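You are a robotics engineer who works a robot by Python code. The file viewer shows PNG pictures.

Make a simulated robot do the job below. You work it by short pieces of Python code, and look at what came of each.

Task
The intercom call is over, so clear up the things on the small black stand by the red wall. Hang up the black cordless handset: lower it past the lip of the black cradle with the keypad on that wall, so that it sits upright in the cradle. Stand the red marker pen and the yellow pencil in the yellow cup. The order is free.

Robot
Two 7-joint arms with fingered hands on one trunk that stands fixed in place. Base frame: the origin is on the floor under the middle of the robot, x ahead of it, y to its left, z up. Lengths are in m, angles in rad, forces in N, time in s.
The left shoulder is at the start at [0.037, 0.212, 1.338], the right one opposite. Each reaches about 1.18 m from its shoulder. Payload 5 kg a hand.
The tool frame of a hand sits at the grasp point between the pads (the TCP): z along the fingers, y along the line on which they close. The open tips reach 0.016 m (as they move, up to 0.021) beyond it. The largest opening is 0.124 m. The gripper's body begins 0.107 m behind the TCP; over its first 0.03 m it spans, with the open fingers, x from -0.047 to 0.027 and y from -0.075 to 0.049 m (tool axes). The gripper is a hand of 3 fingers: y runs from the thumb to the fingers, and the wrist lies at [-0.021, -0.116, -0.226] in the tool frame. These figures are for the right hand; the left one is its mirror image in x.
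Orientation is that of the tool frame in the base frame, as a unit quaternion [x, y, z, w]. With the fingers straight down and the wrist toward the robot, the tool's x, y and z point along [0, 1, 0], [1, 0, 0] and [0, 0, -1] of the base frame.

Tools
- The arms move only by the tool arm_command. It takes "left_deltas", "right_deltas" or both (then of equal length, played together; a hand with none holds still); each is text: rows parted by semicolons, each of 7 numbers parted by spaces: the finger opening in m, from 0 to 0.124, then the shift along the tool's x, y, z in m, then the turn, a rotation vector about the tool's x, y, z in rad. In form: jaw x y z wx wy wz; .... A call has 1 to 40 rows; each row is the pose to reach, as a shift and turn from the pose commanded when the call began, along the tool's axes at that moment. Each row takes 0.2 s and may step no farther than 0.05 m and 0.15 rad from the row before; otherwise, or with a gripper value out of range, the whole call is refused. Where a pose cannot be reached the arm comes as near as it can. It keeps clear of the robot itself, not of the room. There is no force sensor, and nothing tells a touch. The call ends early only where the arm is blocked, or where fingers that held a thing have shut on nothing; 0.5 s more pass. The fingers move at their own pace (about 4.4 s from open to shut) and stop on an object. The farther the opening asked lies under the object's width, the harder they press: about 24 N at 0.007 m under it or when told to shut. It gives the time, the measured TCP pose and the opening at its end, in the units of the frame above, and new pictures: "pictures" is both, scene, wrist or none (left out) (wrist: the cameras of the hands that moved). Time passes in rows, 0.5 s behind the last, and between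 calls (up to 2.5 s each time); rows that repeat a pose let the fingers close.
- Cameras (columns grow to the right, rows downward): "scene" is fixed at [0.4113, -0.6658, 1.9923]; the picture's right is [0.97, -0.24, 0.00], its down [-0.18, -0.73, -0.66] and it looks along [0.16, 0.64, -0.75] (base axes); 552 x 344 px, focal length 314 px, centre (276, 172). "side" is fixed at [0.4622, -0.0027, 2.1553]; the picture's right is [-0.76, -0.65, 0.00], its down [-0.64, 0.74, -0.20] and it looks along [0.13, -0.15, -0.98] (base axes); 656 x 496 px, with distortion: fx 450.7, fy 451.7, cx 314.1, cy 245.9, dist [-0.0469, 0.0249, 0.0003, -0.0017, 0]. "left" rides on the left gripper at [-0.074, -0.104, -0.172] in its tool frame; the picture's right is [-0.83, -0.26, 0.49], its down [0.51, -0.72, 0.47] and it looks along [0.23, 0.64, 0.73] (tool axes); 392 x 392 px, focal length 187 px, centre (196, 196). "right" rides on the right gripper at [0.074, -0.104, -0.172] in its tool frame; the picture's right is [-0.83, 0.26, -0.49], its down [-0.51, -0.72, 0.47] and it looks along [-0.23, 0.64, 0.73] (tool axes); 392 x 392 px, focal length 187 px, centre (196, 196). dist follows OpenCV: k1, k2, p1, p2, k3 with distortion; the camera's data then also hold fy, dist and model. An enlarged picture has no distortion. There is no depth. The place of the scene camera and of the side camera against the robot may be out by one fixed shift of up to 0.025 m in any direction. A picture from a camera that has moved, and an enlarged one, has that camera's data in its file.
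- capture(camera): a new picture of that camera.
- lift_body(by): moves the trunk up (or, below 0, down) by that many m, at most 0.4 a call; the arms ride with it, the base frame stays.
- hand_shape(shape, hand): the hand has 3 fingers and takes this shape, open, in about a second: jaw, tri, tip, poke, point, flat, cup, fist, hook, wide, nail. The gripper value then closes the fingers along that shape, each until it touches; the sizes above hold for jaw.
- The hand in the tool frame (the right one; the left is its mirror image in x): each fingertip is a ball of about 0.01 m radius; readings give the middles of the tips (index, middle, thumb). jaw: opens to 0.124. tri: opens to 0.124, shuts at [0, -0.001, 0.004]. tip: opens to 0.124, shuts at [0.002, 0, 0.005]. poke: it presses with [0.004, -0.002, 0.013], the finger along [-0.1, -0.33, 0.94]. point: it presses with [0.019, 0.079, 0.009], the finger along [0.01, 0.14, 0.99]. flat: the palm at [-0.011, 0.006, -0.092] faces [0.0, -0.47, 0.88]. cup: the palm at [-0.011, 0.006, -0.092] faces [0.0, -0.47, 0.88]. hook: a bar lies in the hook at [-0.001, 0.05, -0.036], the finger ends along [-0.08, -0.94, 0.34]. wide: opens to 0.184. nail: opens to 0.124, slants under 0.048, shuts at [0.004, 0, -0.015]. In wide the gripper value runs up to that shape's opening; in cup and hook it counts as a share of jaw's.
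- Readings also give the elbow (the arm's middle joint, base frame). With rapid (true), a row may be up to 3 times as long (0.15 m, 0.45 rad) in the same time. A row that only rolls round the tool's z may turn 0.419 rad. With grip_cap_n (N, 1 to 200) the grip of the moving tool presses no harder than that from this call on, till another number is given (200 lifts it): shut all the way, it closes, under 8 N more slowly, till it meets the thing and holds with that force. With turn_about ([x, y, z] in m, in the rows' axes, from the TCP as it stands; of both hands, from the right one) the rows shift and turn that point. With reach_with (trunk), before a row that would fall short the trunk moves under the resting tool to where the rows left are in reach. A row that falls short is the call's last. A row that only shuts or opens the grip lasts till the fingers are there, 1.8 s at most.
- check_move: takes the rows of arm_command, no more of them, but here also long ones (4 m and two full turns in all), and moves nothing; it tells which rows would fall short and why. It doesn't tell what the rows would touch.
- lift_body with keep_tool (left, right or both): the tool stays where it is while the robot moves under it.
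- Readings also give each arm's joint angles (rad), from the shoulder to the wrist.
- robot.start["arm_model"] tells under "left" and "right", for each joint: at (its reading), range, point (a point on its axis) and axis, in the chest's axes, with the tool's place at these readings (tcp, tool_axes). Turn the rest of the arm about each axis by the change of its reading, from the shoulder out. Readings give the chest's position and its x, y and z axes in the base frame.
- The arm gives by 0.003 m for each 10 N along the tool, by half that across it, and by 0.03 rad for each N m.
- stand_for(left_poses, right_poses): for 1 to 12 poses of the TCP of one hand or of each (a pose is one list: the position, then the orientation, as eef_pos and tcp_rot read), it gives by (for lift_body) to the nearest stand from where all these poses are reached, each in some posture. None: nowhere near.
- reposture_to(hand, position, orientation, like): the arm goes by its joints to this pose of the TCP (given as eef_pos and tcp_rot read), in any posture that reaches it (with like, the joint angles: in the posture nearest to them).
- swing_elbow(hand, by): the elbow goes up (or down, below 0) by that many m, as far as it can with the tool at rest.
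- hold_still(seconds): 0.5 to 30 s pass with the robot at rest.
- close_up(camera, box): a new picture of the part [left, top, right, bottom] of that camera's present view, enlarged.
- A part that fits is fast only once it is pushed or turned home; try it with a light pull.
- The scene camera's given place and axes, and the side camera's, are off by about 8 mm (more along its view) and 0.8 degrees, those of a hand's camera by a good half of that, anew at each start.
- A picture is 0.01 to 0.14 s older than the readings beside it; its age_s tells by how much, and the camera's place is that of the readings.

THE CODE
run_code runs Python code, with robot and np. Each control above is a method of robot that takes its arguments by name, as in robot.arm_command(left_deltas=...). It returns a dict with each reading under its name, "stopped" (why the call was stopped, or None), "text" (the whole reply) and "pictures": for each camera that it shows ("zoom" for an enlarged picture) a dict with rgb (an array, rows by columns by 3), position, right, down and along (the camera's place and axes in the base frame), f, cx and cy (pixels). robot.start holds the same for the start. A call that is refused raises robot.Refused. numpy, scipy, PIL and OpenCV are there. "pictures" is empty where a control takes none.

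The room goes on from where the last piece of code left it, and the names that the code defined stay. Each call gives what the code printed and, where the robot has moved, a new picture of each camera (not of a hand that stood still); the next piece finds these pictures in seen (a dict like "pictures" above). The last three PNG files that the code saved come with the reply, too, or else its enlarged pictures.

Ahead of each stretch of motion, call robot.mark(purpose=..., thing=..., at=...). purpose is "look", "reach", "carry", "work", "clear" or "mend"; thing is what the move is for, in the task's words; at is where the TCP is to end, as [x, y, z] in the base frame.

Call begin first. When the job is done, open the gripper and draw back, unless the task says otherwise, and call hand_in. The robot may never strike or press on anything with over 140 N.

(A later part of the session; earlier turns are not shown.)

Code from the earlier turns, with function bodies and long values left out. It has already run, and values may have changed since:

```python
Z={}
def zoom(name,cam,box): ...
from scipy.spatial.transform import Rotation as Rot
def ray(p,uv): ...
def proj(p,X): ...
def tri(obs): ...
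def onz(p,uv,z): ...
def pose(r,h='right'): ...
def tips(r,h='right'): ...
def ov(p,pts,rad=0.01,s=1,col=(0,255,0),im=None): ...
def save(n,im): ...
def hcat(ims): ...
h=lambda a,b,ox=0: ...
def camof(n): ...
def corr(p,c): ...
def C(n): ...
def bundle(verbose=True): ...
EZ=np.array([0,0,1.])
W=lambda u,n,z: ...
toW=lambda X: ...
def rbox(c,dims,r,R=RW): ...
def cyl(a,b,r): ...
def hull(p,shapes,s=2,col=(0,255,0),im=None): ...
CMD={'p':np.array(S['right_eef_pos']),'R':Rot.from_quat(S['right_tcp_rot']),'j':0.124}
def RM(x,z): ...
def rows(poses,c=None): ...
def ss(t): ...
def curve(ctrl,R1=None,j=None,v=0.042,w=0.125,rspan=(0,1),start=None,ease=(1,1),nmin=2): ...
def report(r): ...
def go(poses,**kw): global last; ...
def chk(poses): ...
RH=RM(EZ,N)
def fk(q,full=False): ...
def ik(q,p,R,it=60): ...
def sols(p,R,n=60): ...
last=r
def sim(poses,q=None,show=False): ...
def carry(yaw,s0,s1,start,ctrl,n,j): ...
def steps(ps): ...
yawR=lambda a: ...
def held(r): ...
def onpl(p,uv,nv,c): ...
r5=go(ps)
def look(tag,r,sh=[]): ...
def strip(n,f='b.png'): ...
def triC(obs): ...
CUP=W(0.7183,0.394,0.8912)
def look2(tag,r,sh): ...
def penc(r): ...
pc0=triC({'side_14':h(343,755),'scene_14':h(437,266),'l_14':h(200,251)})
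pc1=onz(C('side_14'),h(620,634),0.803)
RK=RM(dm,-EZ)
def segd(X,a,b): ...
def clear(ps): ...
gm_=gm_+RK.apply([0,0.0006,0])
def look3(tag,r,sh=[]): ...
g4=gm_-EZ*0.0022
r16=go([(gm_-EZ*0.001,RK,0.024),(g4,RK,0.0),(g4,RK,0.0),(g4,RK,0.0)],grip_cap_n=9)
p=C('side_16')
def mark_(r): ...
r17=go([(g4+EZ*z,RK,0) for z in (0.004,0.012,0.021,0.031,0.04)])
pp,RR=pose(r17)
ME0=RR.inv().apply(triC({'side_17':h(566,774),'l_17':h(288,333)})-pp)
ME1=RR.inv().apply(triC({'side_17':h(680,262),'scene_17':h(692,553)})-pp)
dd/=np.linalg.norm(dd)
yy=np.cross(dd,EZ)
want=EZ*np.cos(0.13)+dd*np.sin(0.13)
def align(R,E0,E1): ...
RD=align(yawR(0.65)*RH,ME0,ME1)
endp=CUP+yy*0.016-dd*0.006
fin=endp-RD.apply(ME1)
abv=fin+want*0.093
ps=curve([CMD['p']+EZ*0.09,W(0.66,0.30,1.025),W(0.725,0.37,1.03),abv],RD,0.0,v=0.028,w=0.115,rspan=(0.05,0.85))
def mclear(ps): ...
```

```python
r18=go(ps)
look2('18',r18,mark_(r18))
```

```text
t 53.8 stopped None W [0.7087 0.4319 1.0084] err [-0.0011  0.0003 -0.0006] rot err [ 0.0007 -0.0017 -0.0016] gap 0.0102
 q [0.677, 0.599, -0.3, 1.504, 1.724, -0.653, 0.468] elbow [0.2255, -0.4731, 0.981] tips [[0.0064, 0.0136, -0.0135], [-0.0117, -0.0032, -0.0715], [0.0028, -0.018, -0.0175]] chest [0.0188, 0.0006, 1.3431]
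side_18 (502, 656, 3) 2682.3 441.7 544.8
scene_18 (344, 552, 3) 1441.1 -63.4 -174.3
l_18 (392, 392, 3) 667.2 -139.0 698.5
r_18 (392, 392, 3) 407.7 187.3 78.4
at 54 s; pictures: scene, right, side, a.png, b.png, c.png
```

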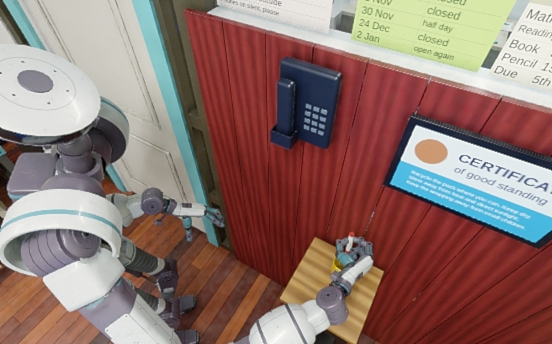

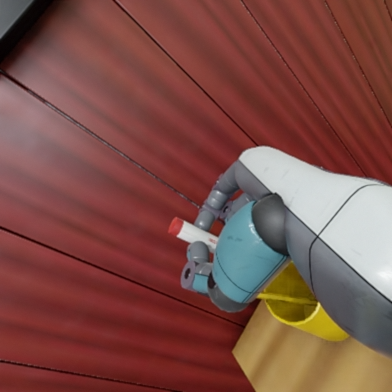

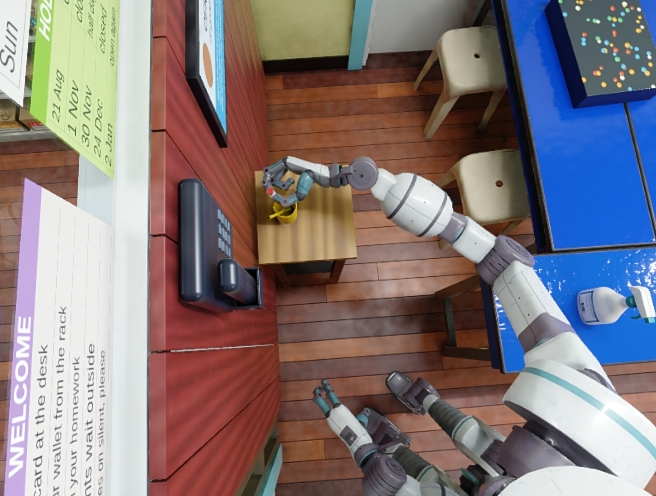

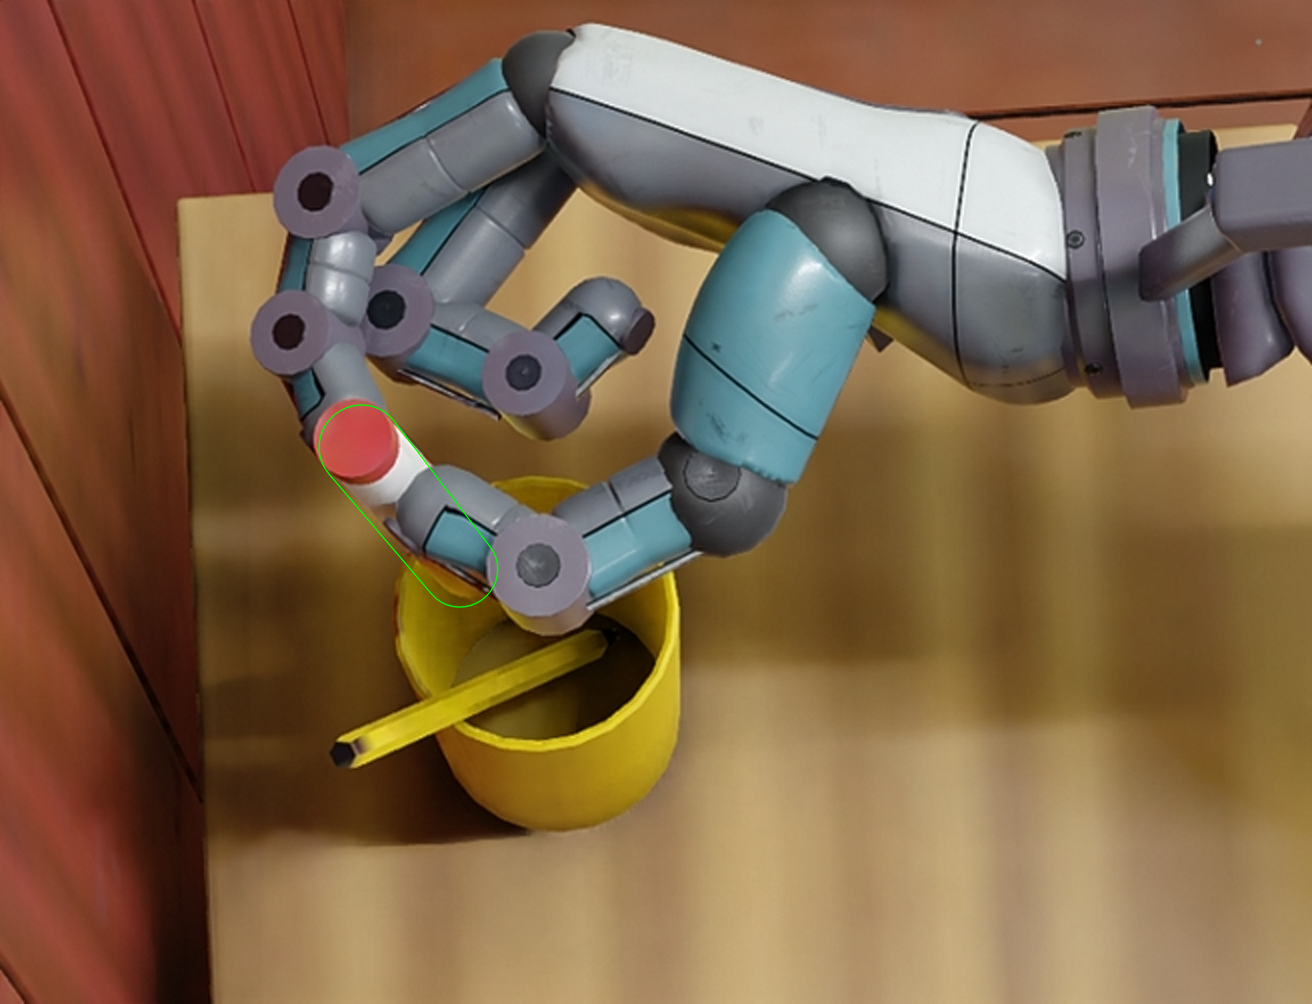

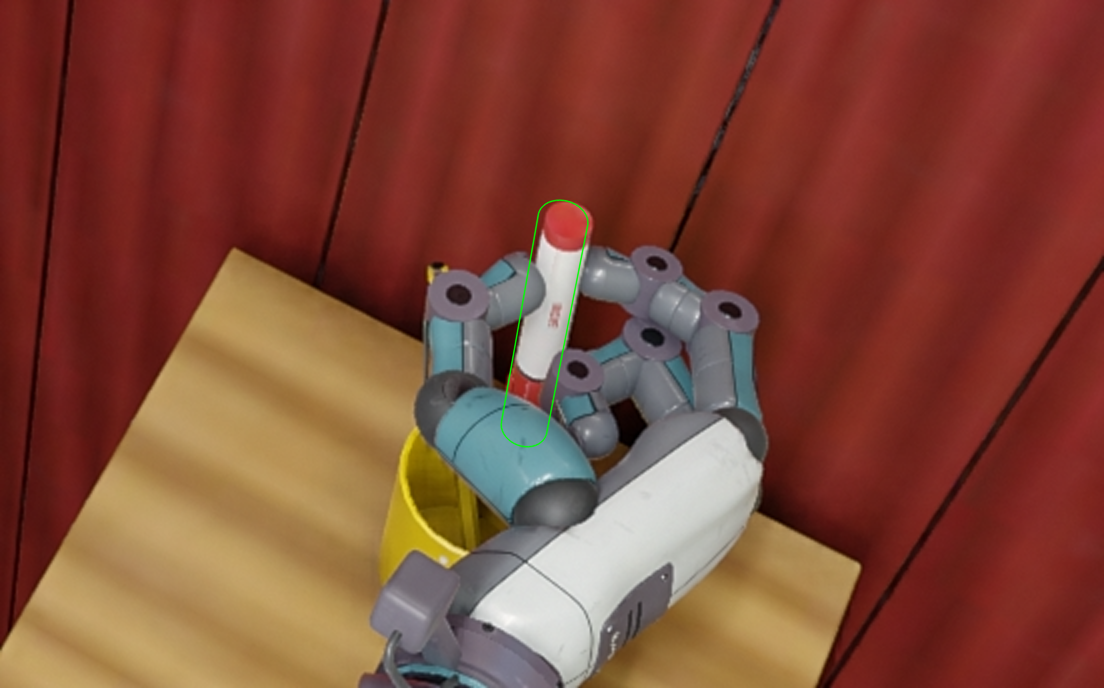

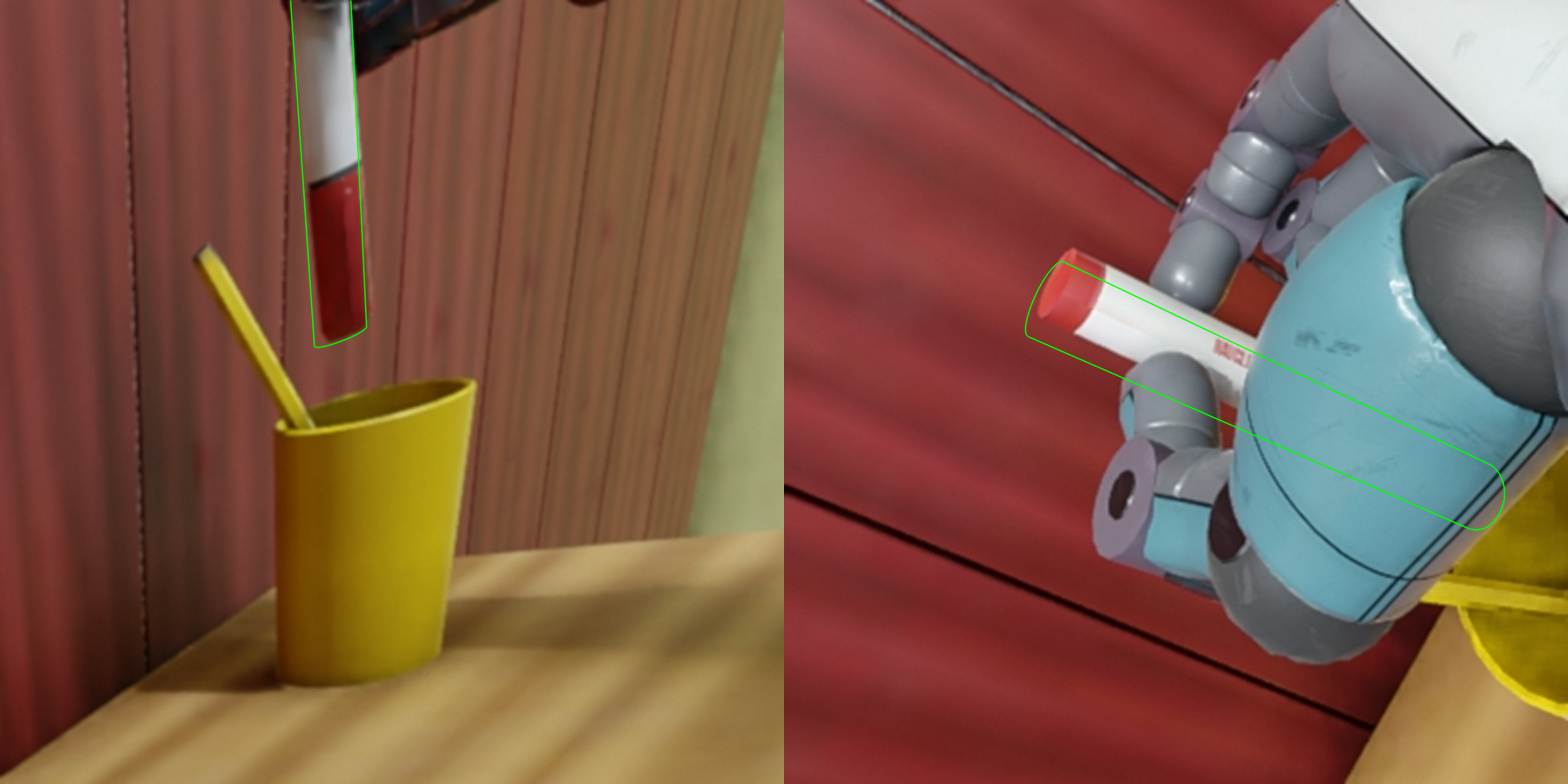

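```python
fin2=fin+want*0.003-yy*0.001
robot.mark(purpose='carry',thing='red marker pen',at=fin2.tolist())
r19=go(curve([fin2],v=0.017))
look2('19',r19,mark_(r19))
```

```text
t 55.8 stopped None W [0.7178 0.4233 0.9193] err [-0.0001  0.0002 -0.0005] rot err [-0.0015 -0.0015 -0.0035] gap 0.0102
 q [0.632, 0.501, -0.232, 1.34, 1.819, -0.714, 0.202] elbow [0.2171, -0.4323, 0.9532] tips [[0.0064, 0.0136, -0.0135], [-0.0117, -0.0032, -0.0715], [0.0035, -0.0176, -0.0168]] chest [0.0186, 0.0004, 1.3432]
side_19 (502, 656, 3) 2682.3 441.7 544.8
scene_19 (344, 552, 3) 1441.1 -63.4 -174.3
l_19 (392, 392, 3) 667.2 -139.0 698.5
r_19 (392, 392, 3) 407.7 187.3 78.4
at 56 s; pictures: scene, right, side, a.png, b.png, c.png
```

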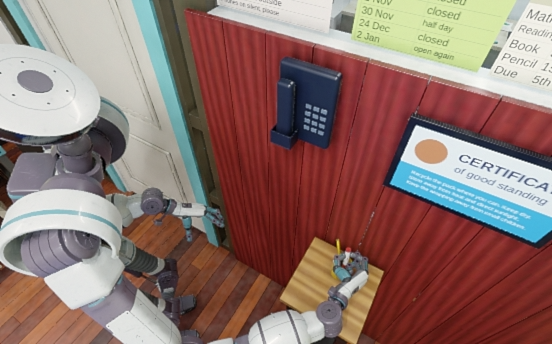

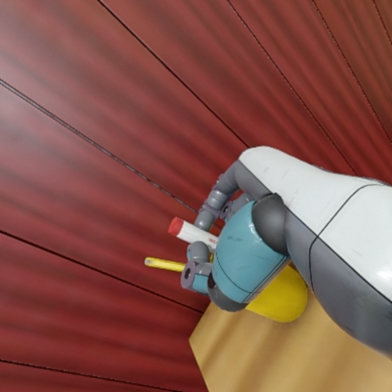

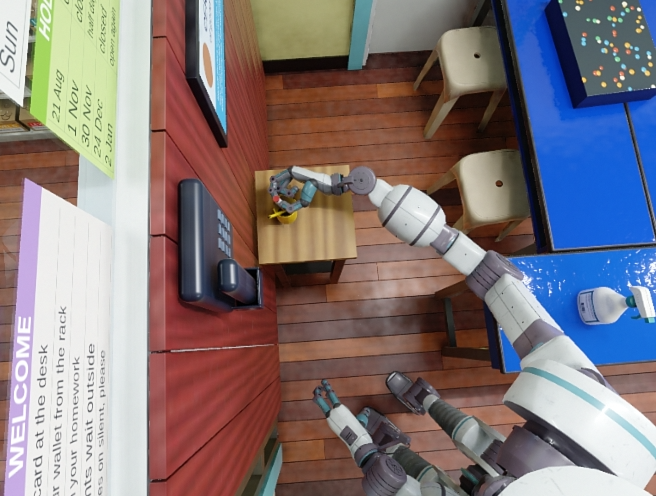

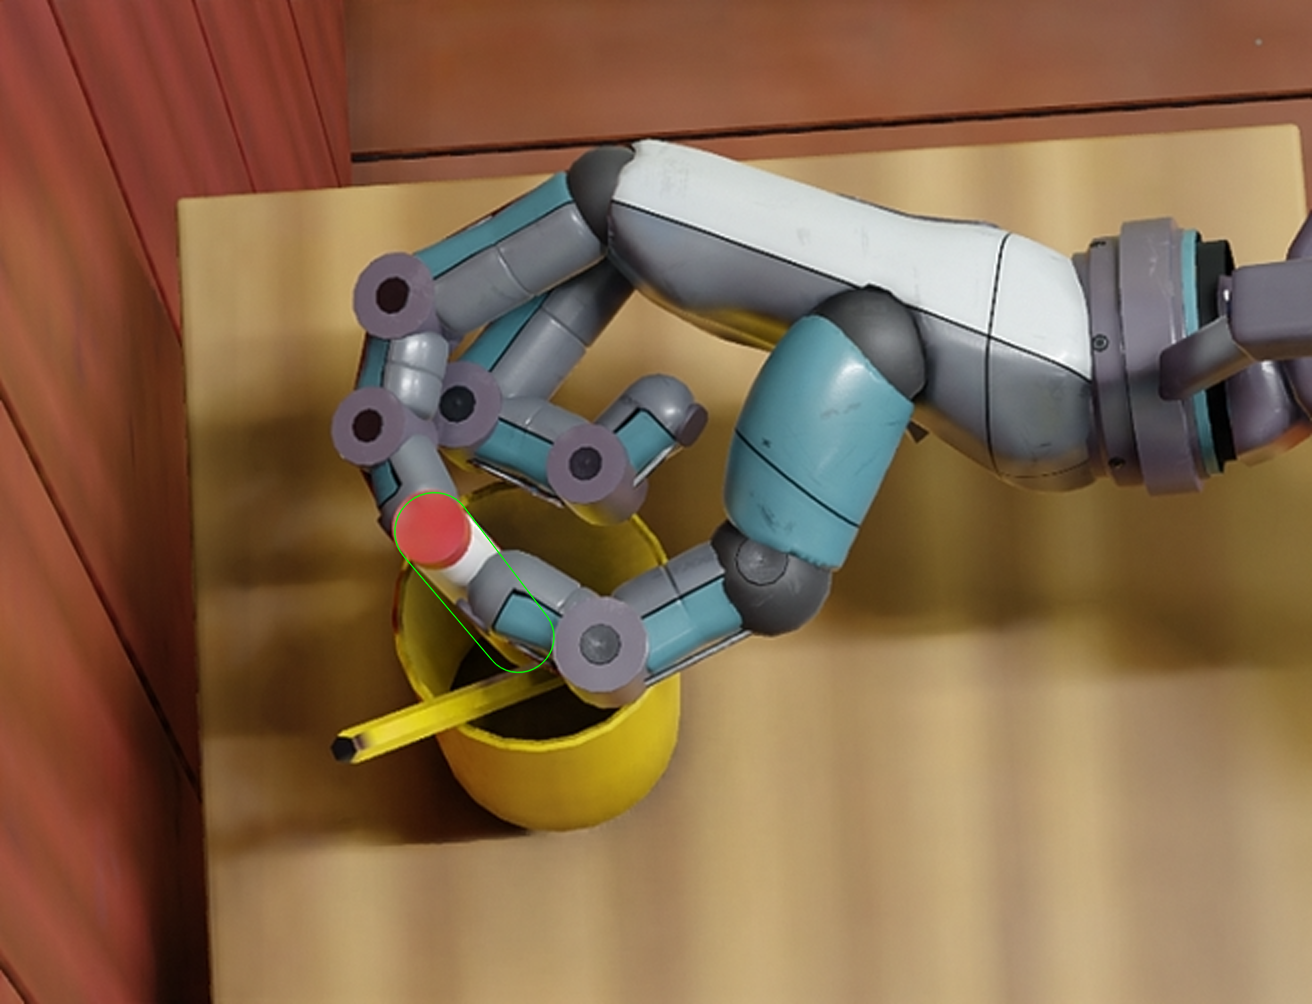

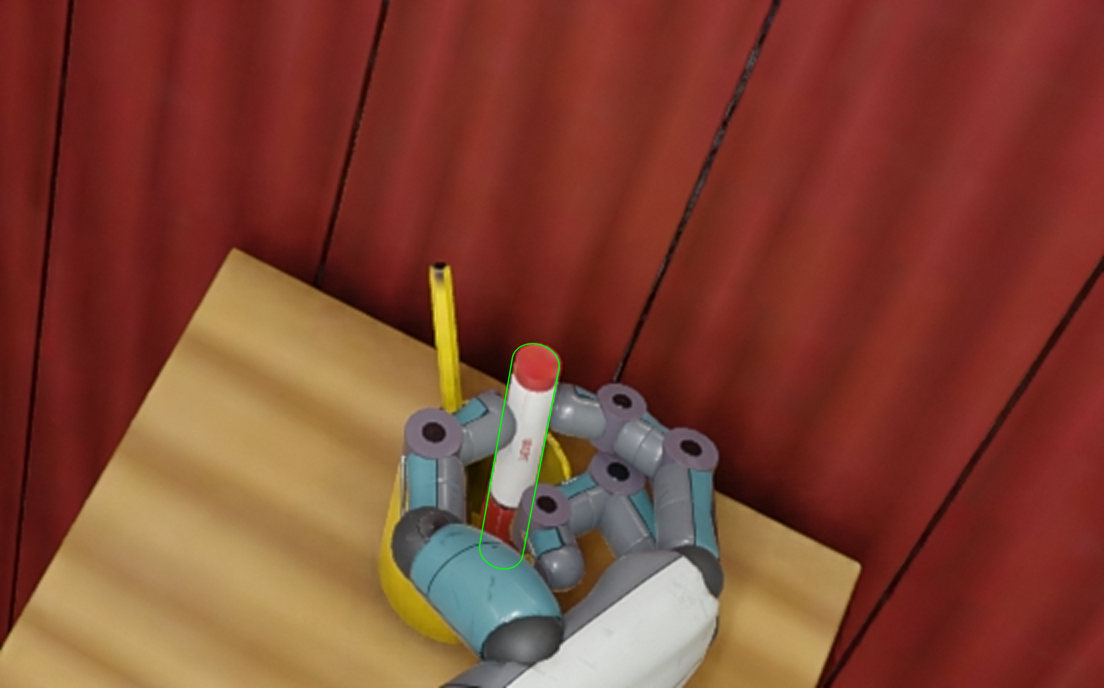

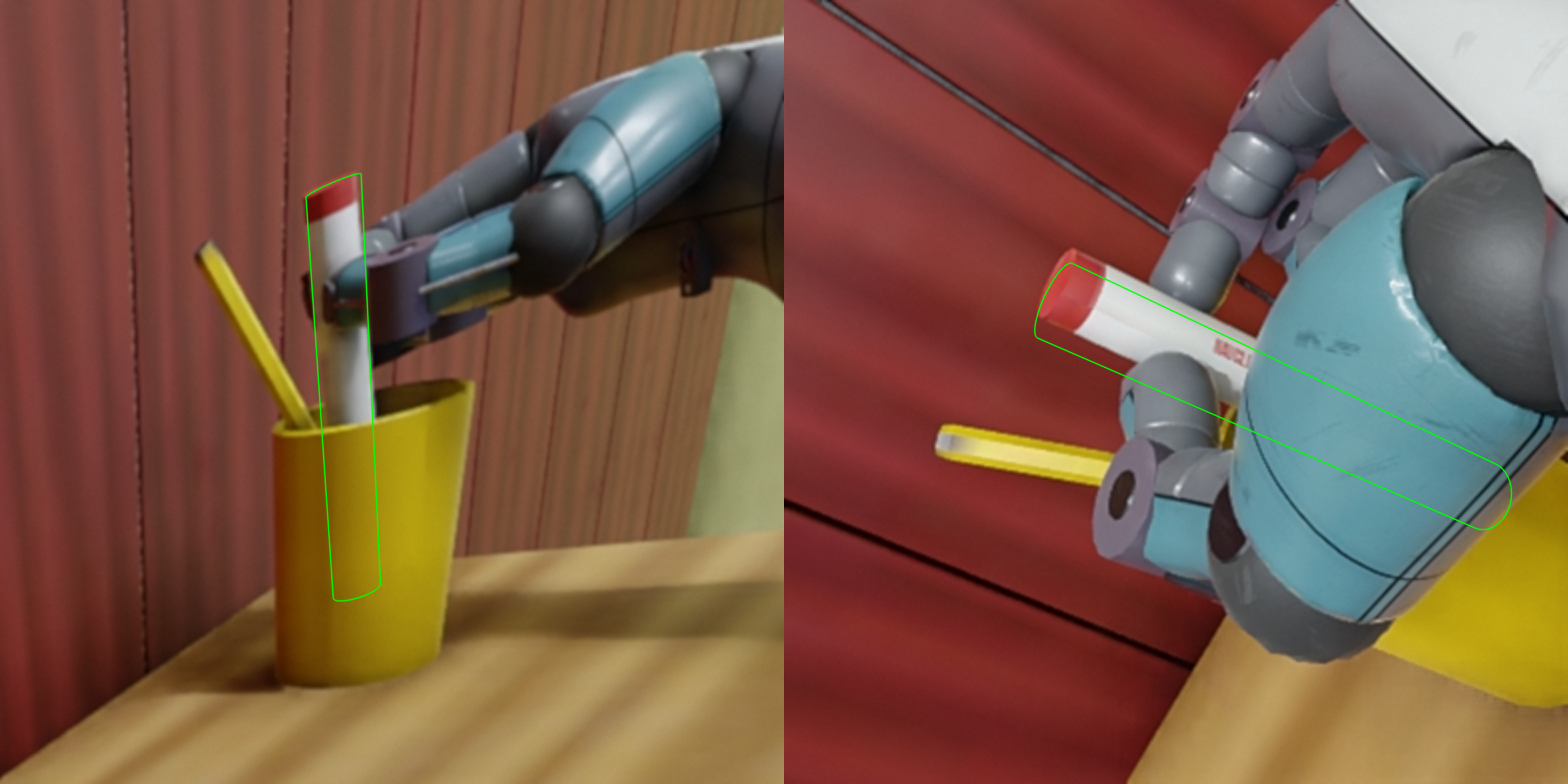

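```python
endpos=W(0.74,0.24,1.03)
robot.mark(purpose='clear',thing='red marker pen',at=endpos.tolist())
r20=go([(fin2,RD,0.034)])
look2('20',r20,[])
```

```text
t 57.2 stopped None W [0.7175 0.4232 0.9189] err [-0.0004  0.     -0.0009] rot err [-0.0015 -0.0015 -0.0035] gap 0.0345
 q [0.632, 0.501, -0.232, 1.34, 1.819, -0.714, 0.204] elbow [0.2164, -0.4354, 0.9529] tips [[0.0042, 0.0267, -0.0148], [-0.0119, -0.0042, -0.0595], [0.0038, -0.0276, -0.0162]] chest [0.0185, 0.0004, 1.3432]
side_20 (502, 656, 3) 2682.3 441.7 544.8
scene_20 (344, 552, 3) 1441.1 -63.4 -174.3
l_20 (392, 392, 3) 667.2 -139.0 698.5
r_20 (392, 392, 3) 407.7 187.3 78.4
at 58 s; pictures: scene, right, side, a.png, b.png, c.png
```

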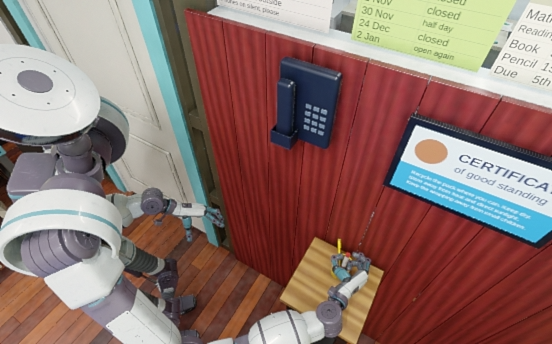

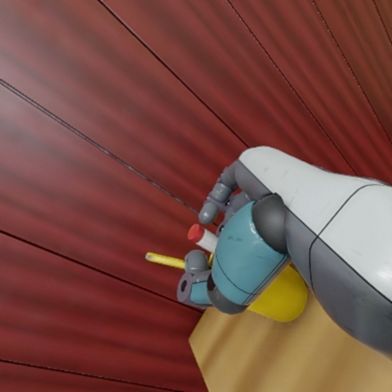

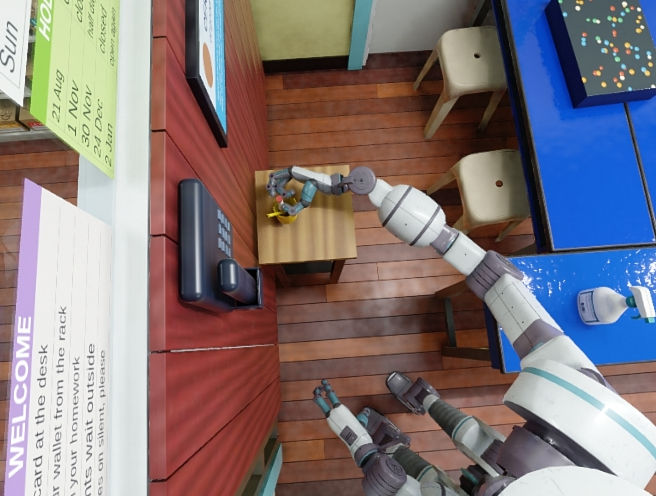

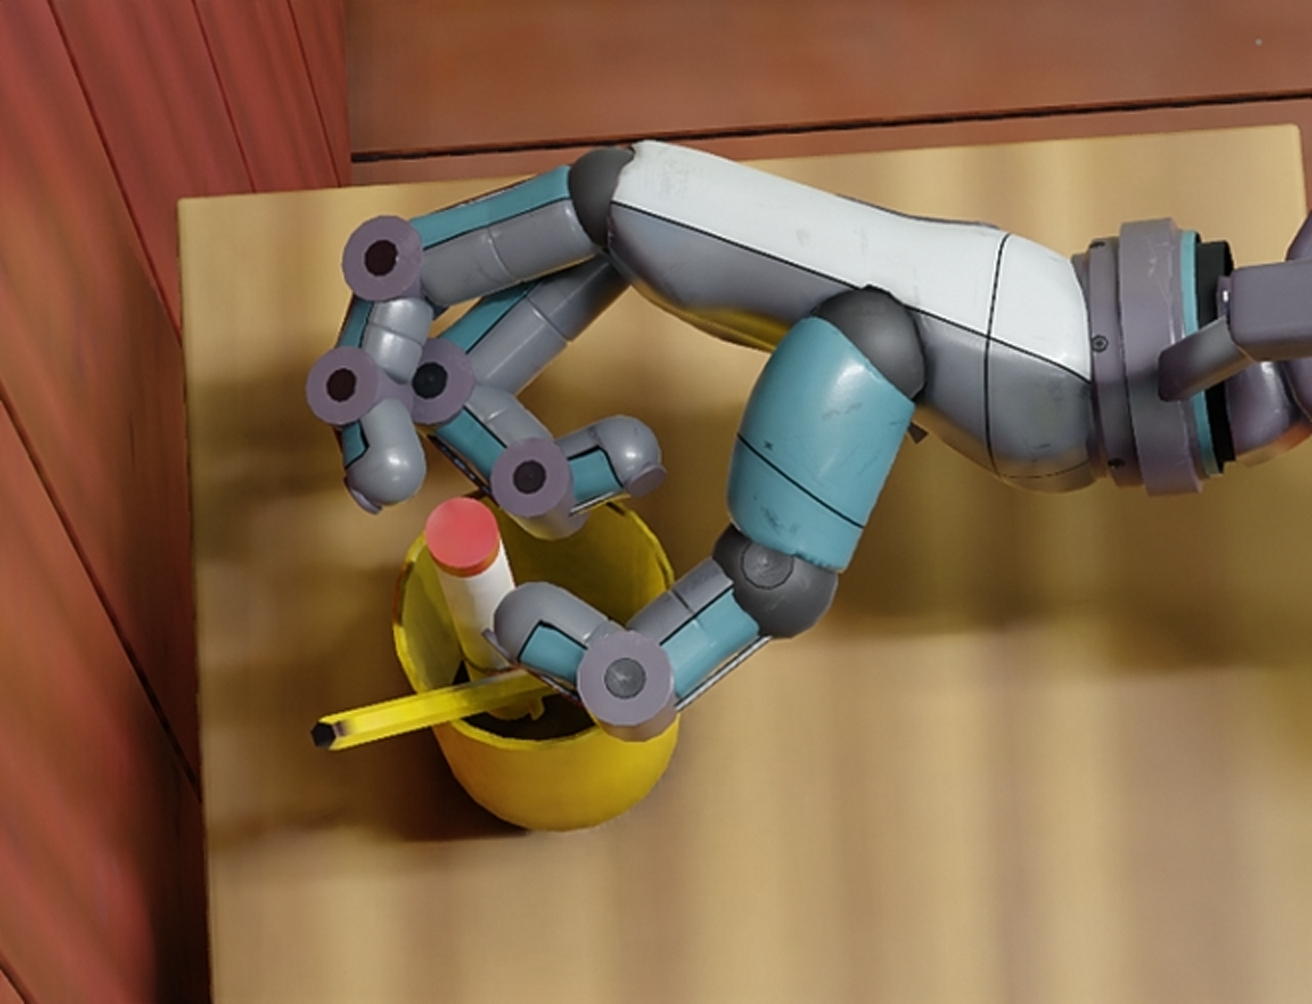

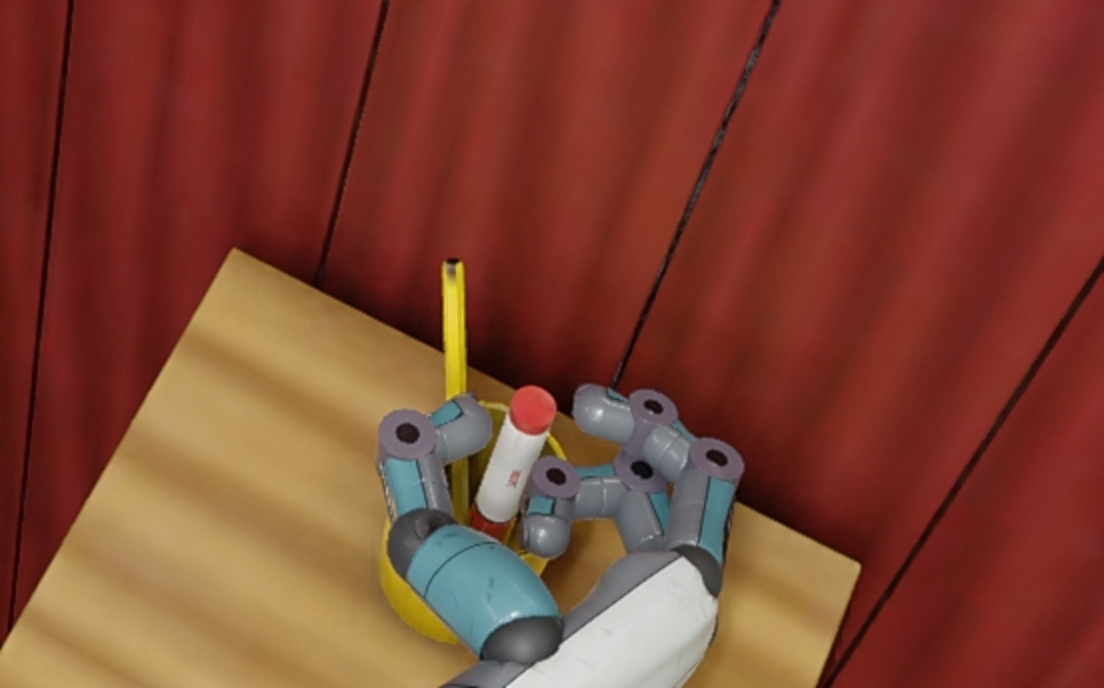

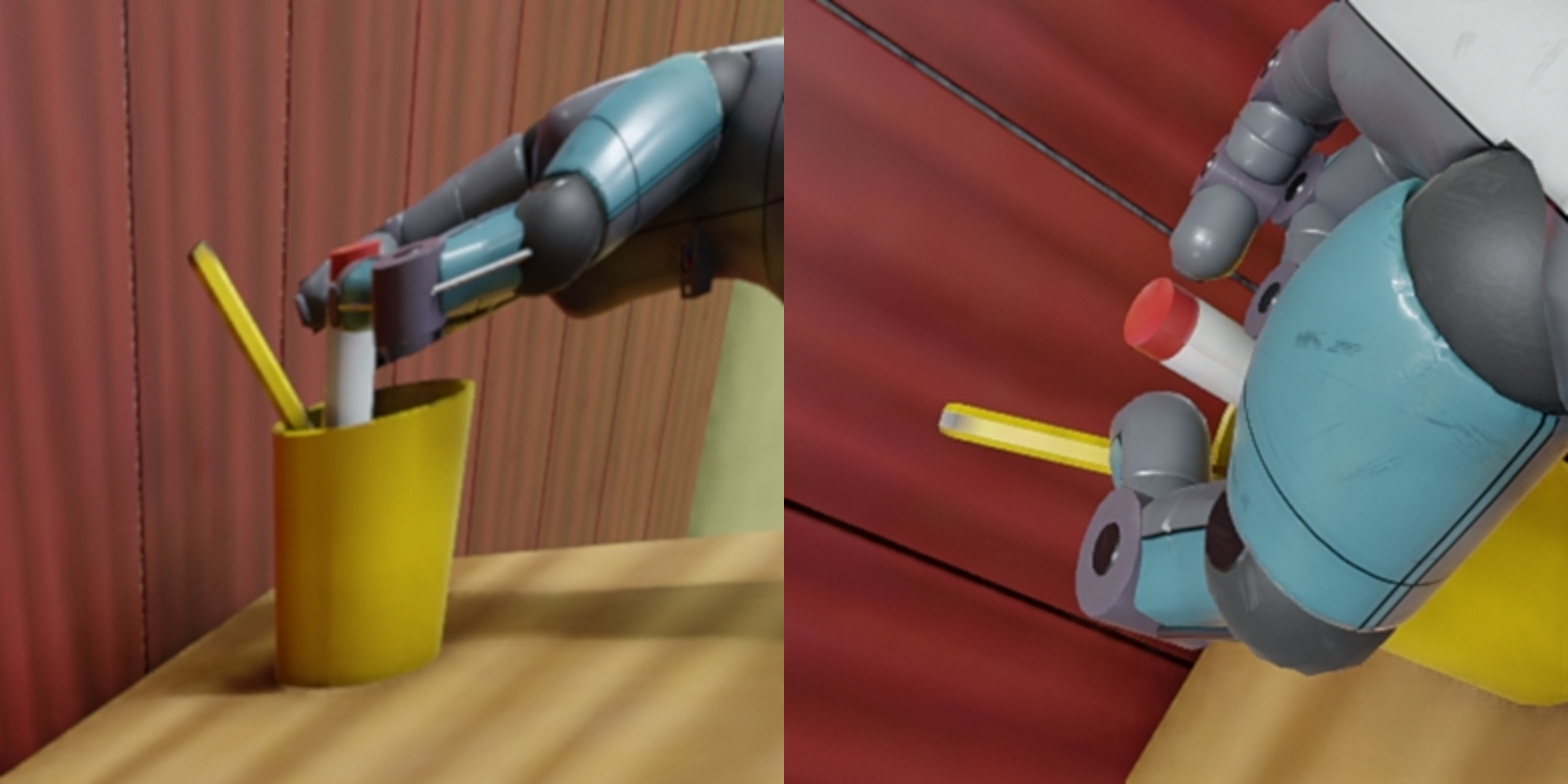

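```python
zt=RD.apply([0,0,1]);yt=RD.apply([0,1,0])
endpos=W(0.75,0.26,1.04)
ps=curve([fin2+EZ*0.04-zt*0.03+yt*0.006,W(0.76,0.34,1.02),endpos],j=0.124,v=0.022)
ps=[(p,R,0.044 if i<3 else 0.124) for i,(p,R,j) in enumerate(ps)]
qn=np.array(last['right_joint angles']);q,_=sim(ps);print(fk(q,True)[2][3])
t=robot.check_move(right_deltas=rows(ps))['text'];print(t)
if t.startswith('every row'):
    robot.mark(purpose='clear',thing='red marker pen',at=endpos.tolist())
    r21=go(ps,grip_cap_n=200)
    zoom('side_21','side',[240,165,350,248]);zoom('scene_21','scene',[295,230,387,288]);zoom('l_21','left',[235,0,345,110]);zoom('side_21b','side',[170,235,290,335]);zoom('scene_21b','scene',[215,55,365,155]);zoom('side_21c','side',[420,225,656,405])
    save('a.png',ov(C('side_21'),[],s=2));save('b.png',hcat([ov(C('scene_21'),[],s=2),ov(C('l_21'),[],s=2)]))
    save('c.png',hcat([hull(C('side_21b'),held(r5),s=1),hull(C('scene_21b'),held(r5),s=1),Z['side_21c']['rgb']]))
```

```text
[ 0.1267 -0.5487  1.0084]
every row is in reach
right fingertips at the last pose, as now bent (base frame): [[0.739, -0.365, 1.045], [0.701, -0.403, 1.037], [0.685, -0.358, 1.047]]
t 60.6 stopped None W [0.7492 0.2601 1.039 ] err [-0.0008  0.0001 -0.001 ] rot err [-0.0015 -0.0015 -0.0035] gap 0.1182
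 q [0.436, 0.791, -0.03, 1.618, 1.955, -0.789, 0.367] elbow [0.1231, -0.5502, 1.0104] tips [[0.0003, 0.0662, 0.0052], [-0.0122, -0.0041, -0.0568], [0.0002, -0.0719, 0.0024]] chest [0.0185, 0.0004, 1.343]
side_21 (502, 656, 3) 2682.3 441.7 485.2
scene_21 (344, 552, 3) 1863.5 -109.5 -344.0
l_21 (392, 392, 3) 667.2 -139.0 698.5
side_21b (502, 656, 3) 2254.1 749.9 54.7
scene_21b (344, 552, 3) 1080.8 227.8 402.5
side_21c (502, 656, 3) 1210.3 -285.7 61.3
at 62 s; pictures: scene, right, side, a.png, b.png, c.png
```

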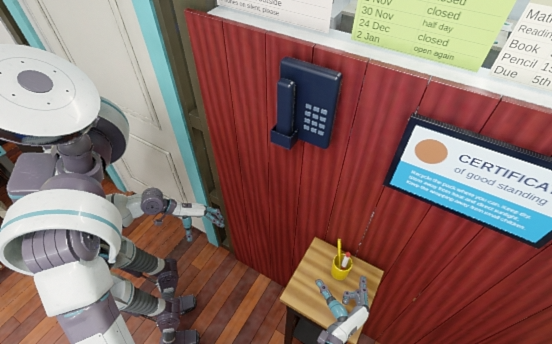

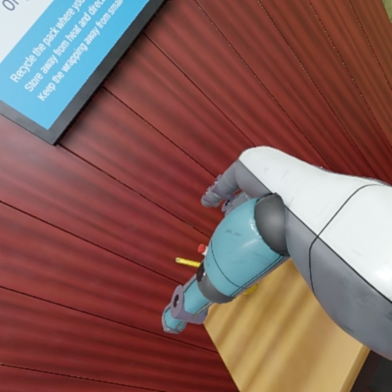

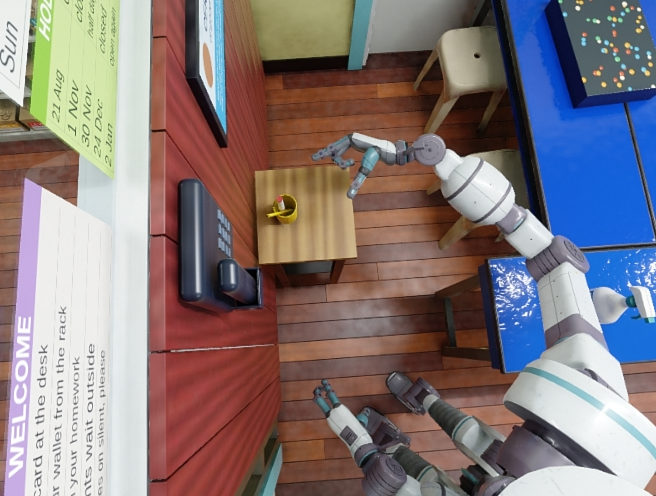

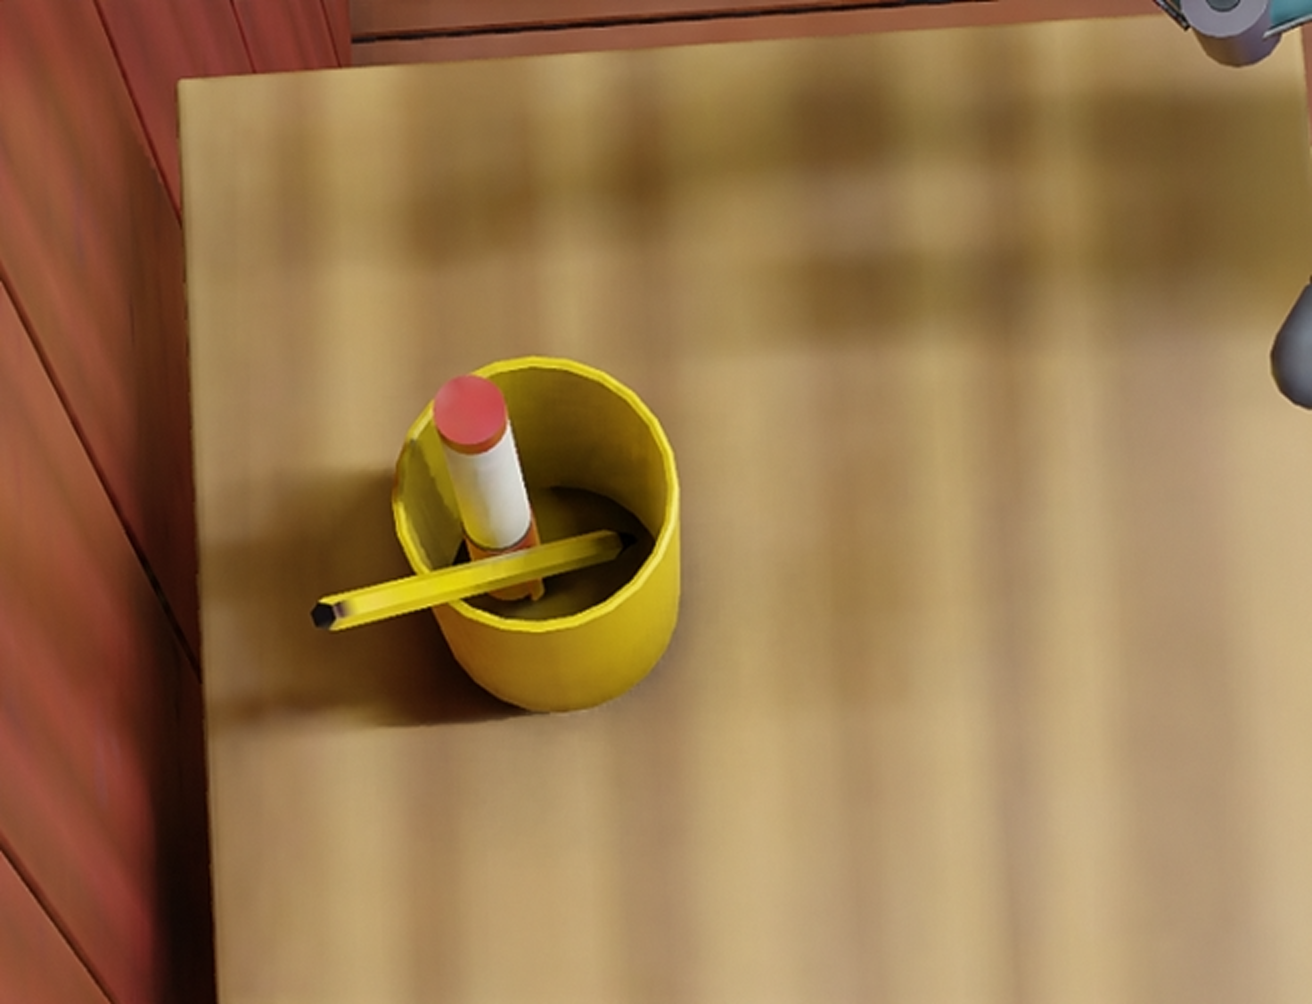

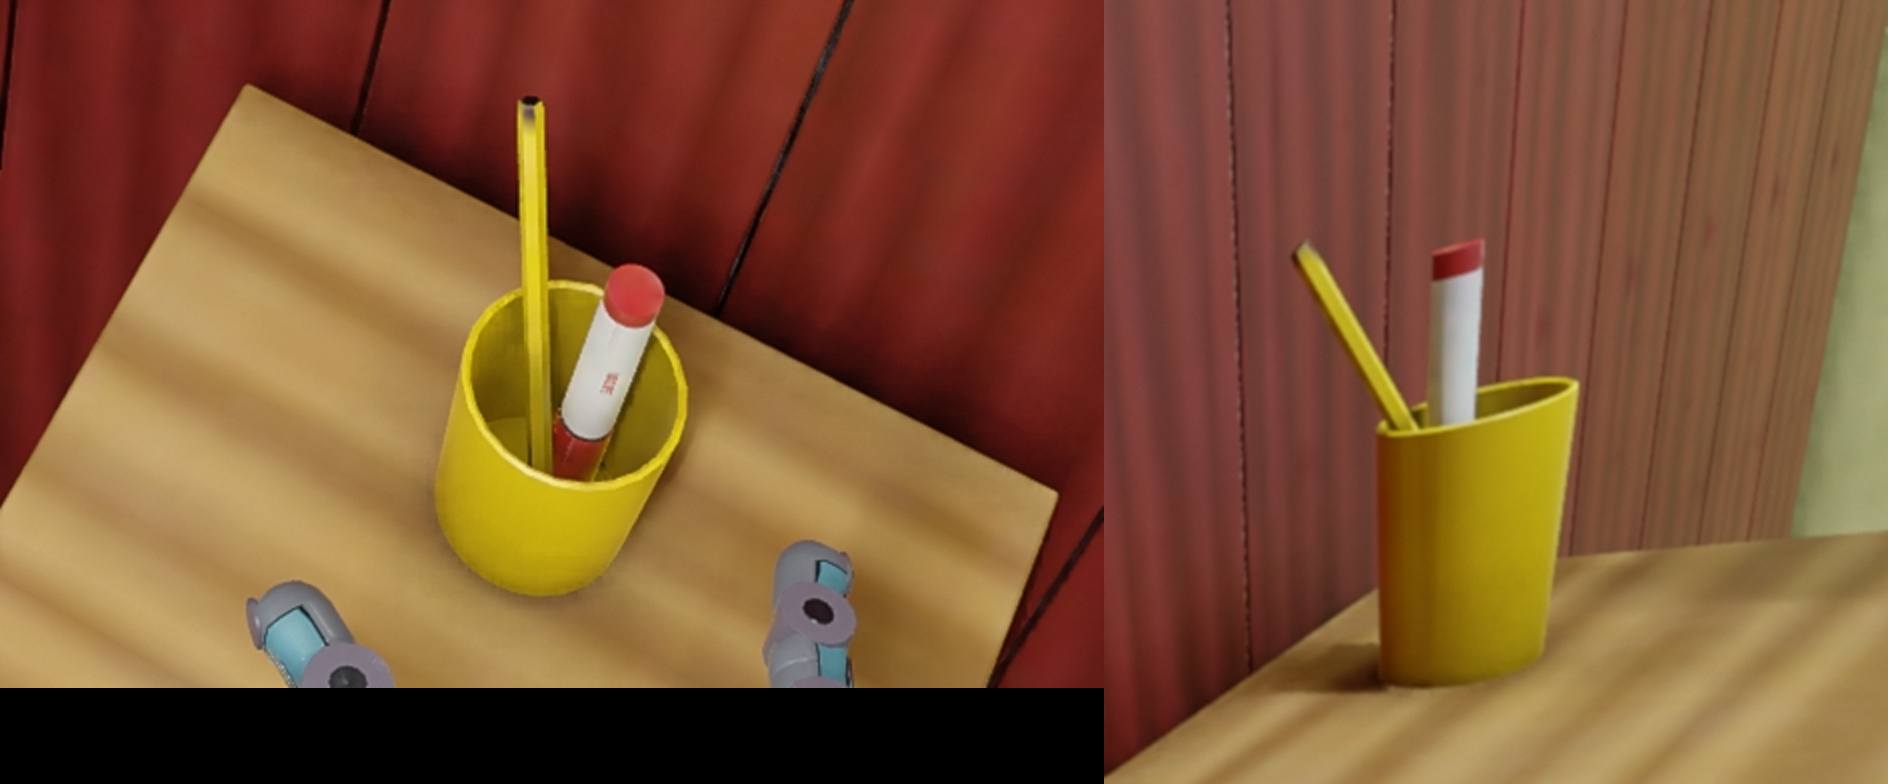

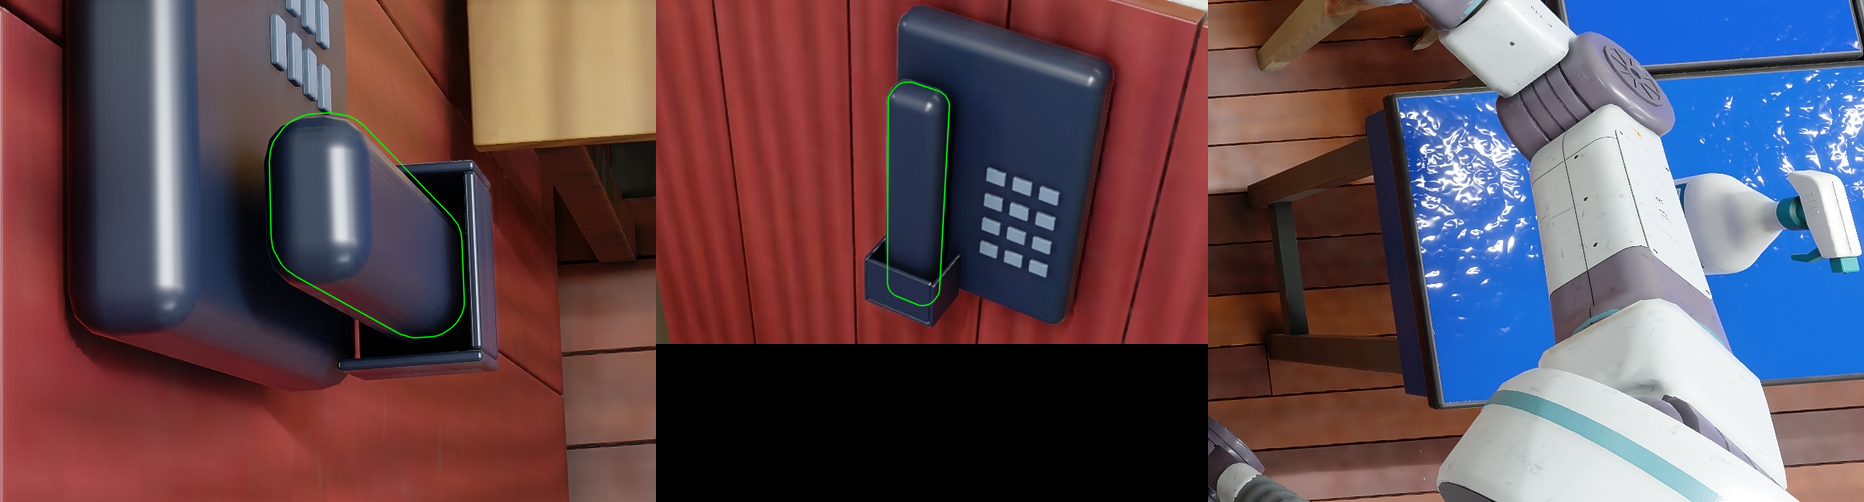

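```python
a_=triC({'side_21':h(322,615),'scene_21':h(531,101),'l_21':h(1300,249,1104)});b_=onz(C('side_21'),h(637,540),0.805)
c_=triC({'side_21':h(470,410),'scene_21':h(634,291),'l_21':h(1458,245,1104)});d_=onz(C('side_21'),h(512,572),0.804)
for n,(u,v) in {'pencil':(a_,b_),'marker':(c_,d_)}.items(): print(n,toW(u),toW(v),np.linalg.norm(u-v),np.degrees(np.arccos((u-v)[2]/np.linalg.norm(u-v))))
print('cup shift',toW(onz(C('side_21'),h(536,494),CUP[2])-CUP))
```

```text
res [0.0002, 0.0002, 0.0001]
  res [0.0003, 0.0007, 0.0008]
pencil [0.6736 0.4417 0.953 ] [0.7305 0.3726 0.805 ] 0.1729810410318855 31.173731064675138
marker [0.7246 0.406  0.9397] [0.7246 0.4055 0.804 ] 0.1356570993741994 0.21042514406575366
cup shift [-0.0001 -0.0001  0.    ]
at 62 s; pictures: none, as the robot has not moved
```

Request:
hand_in()

```text
Handed in.
```

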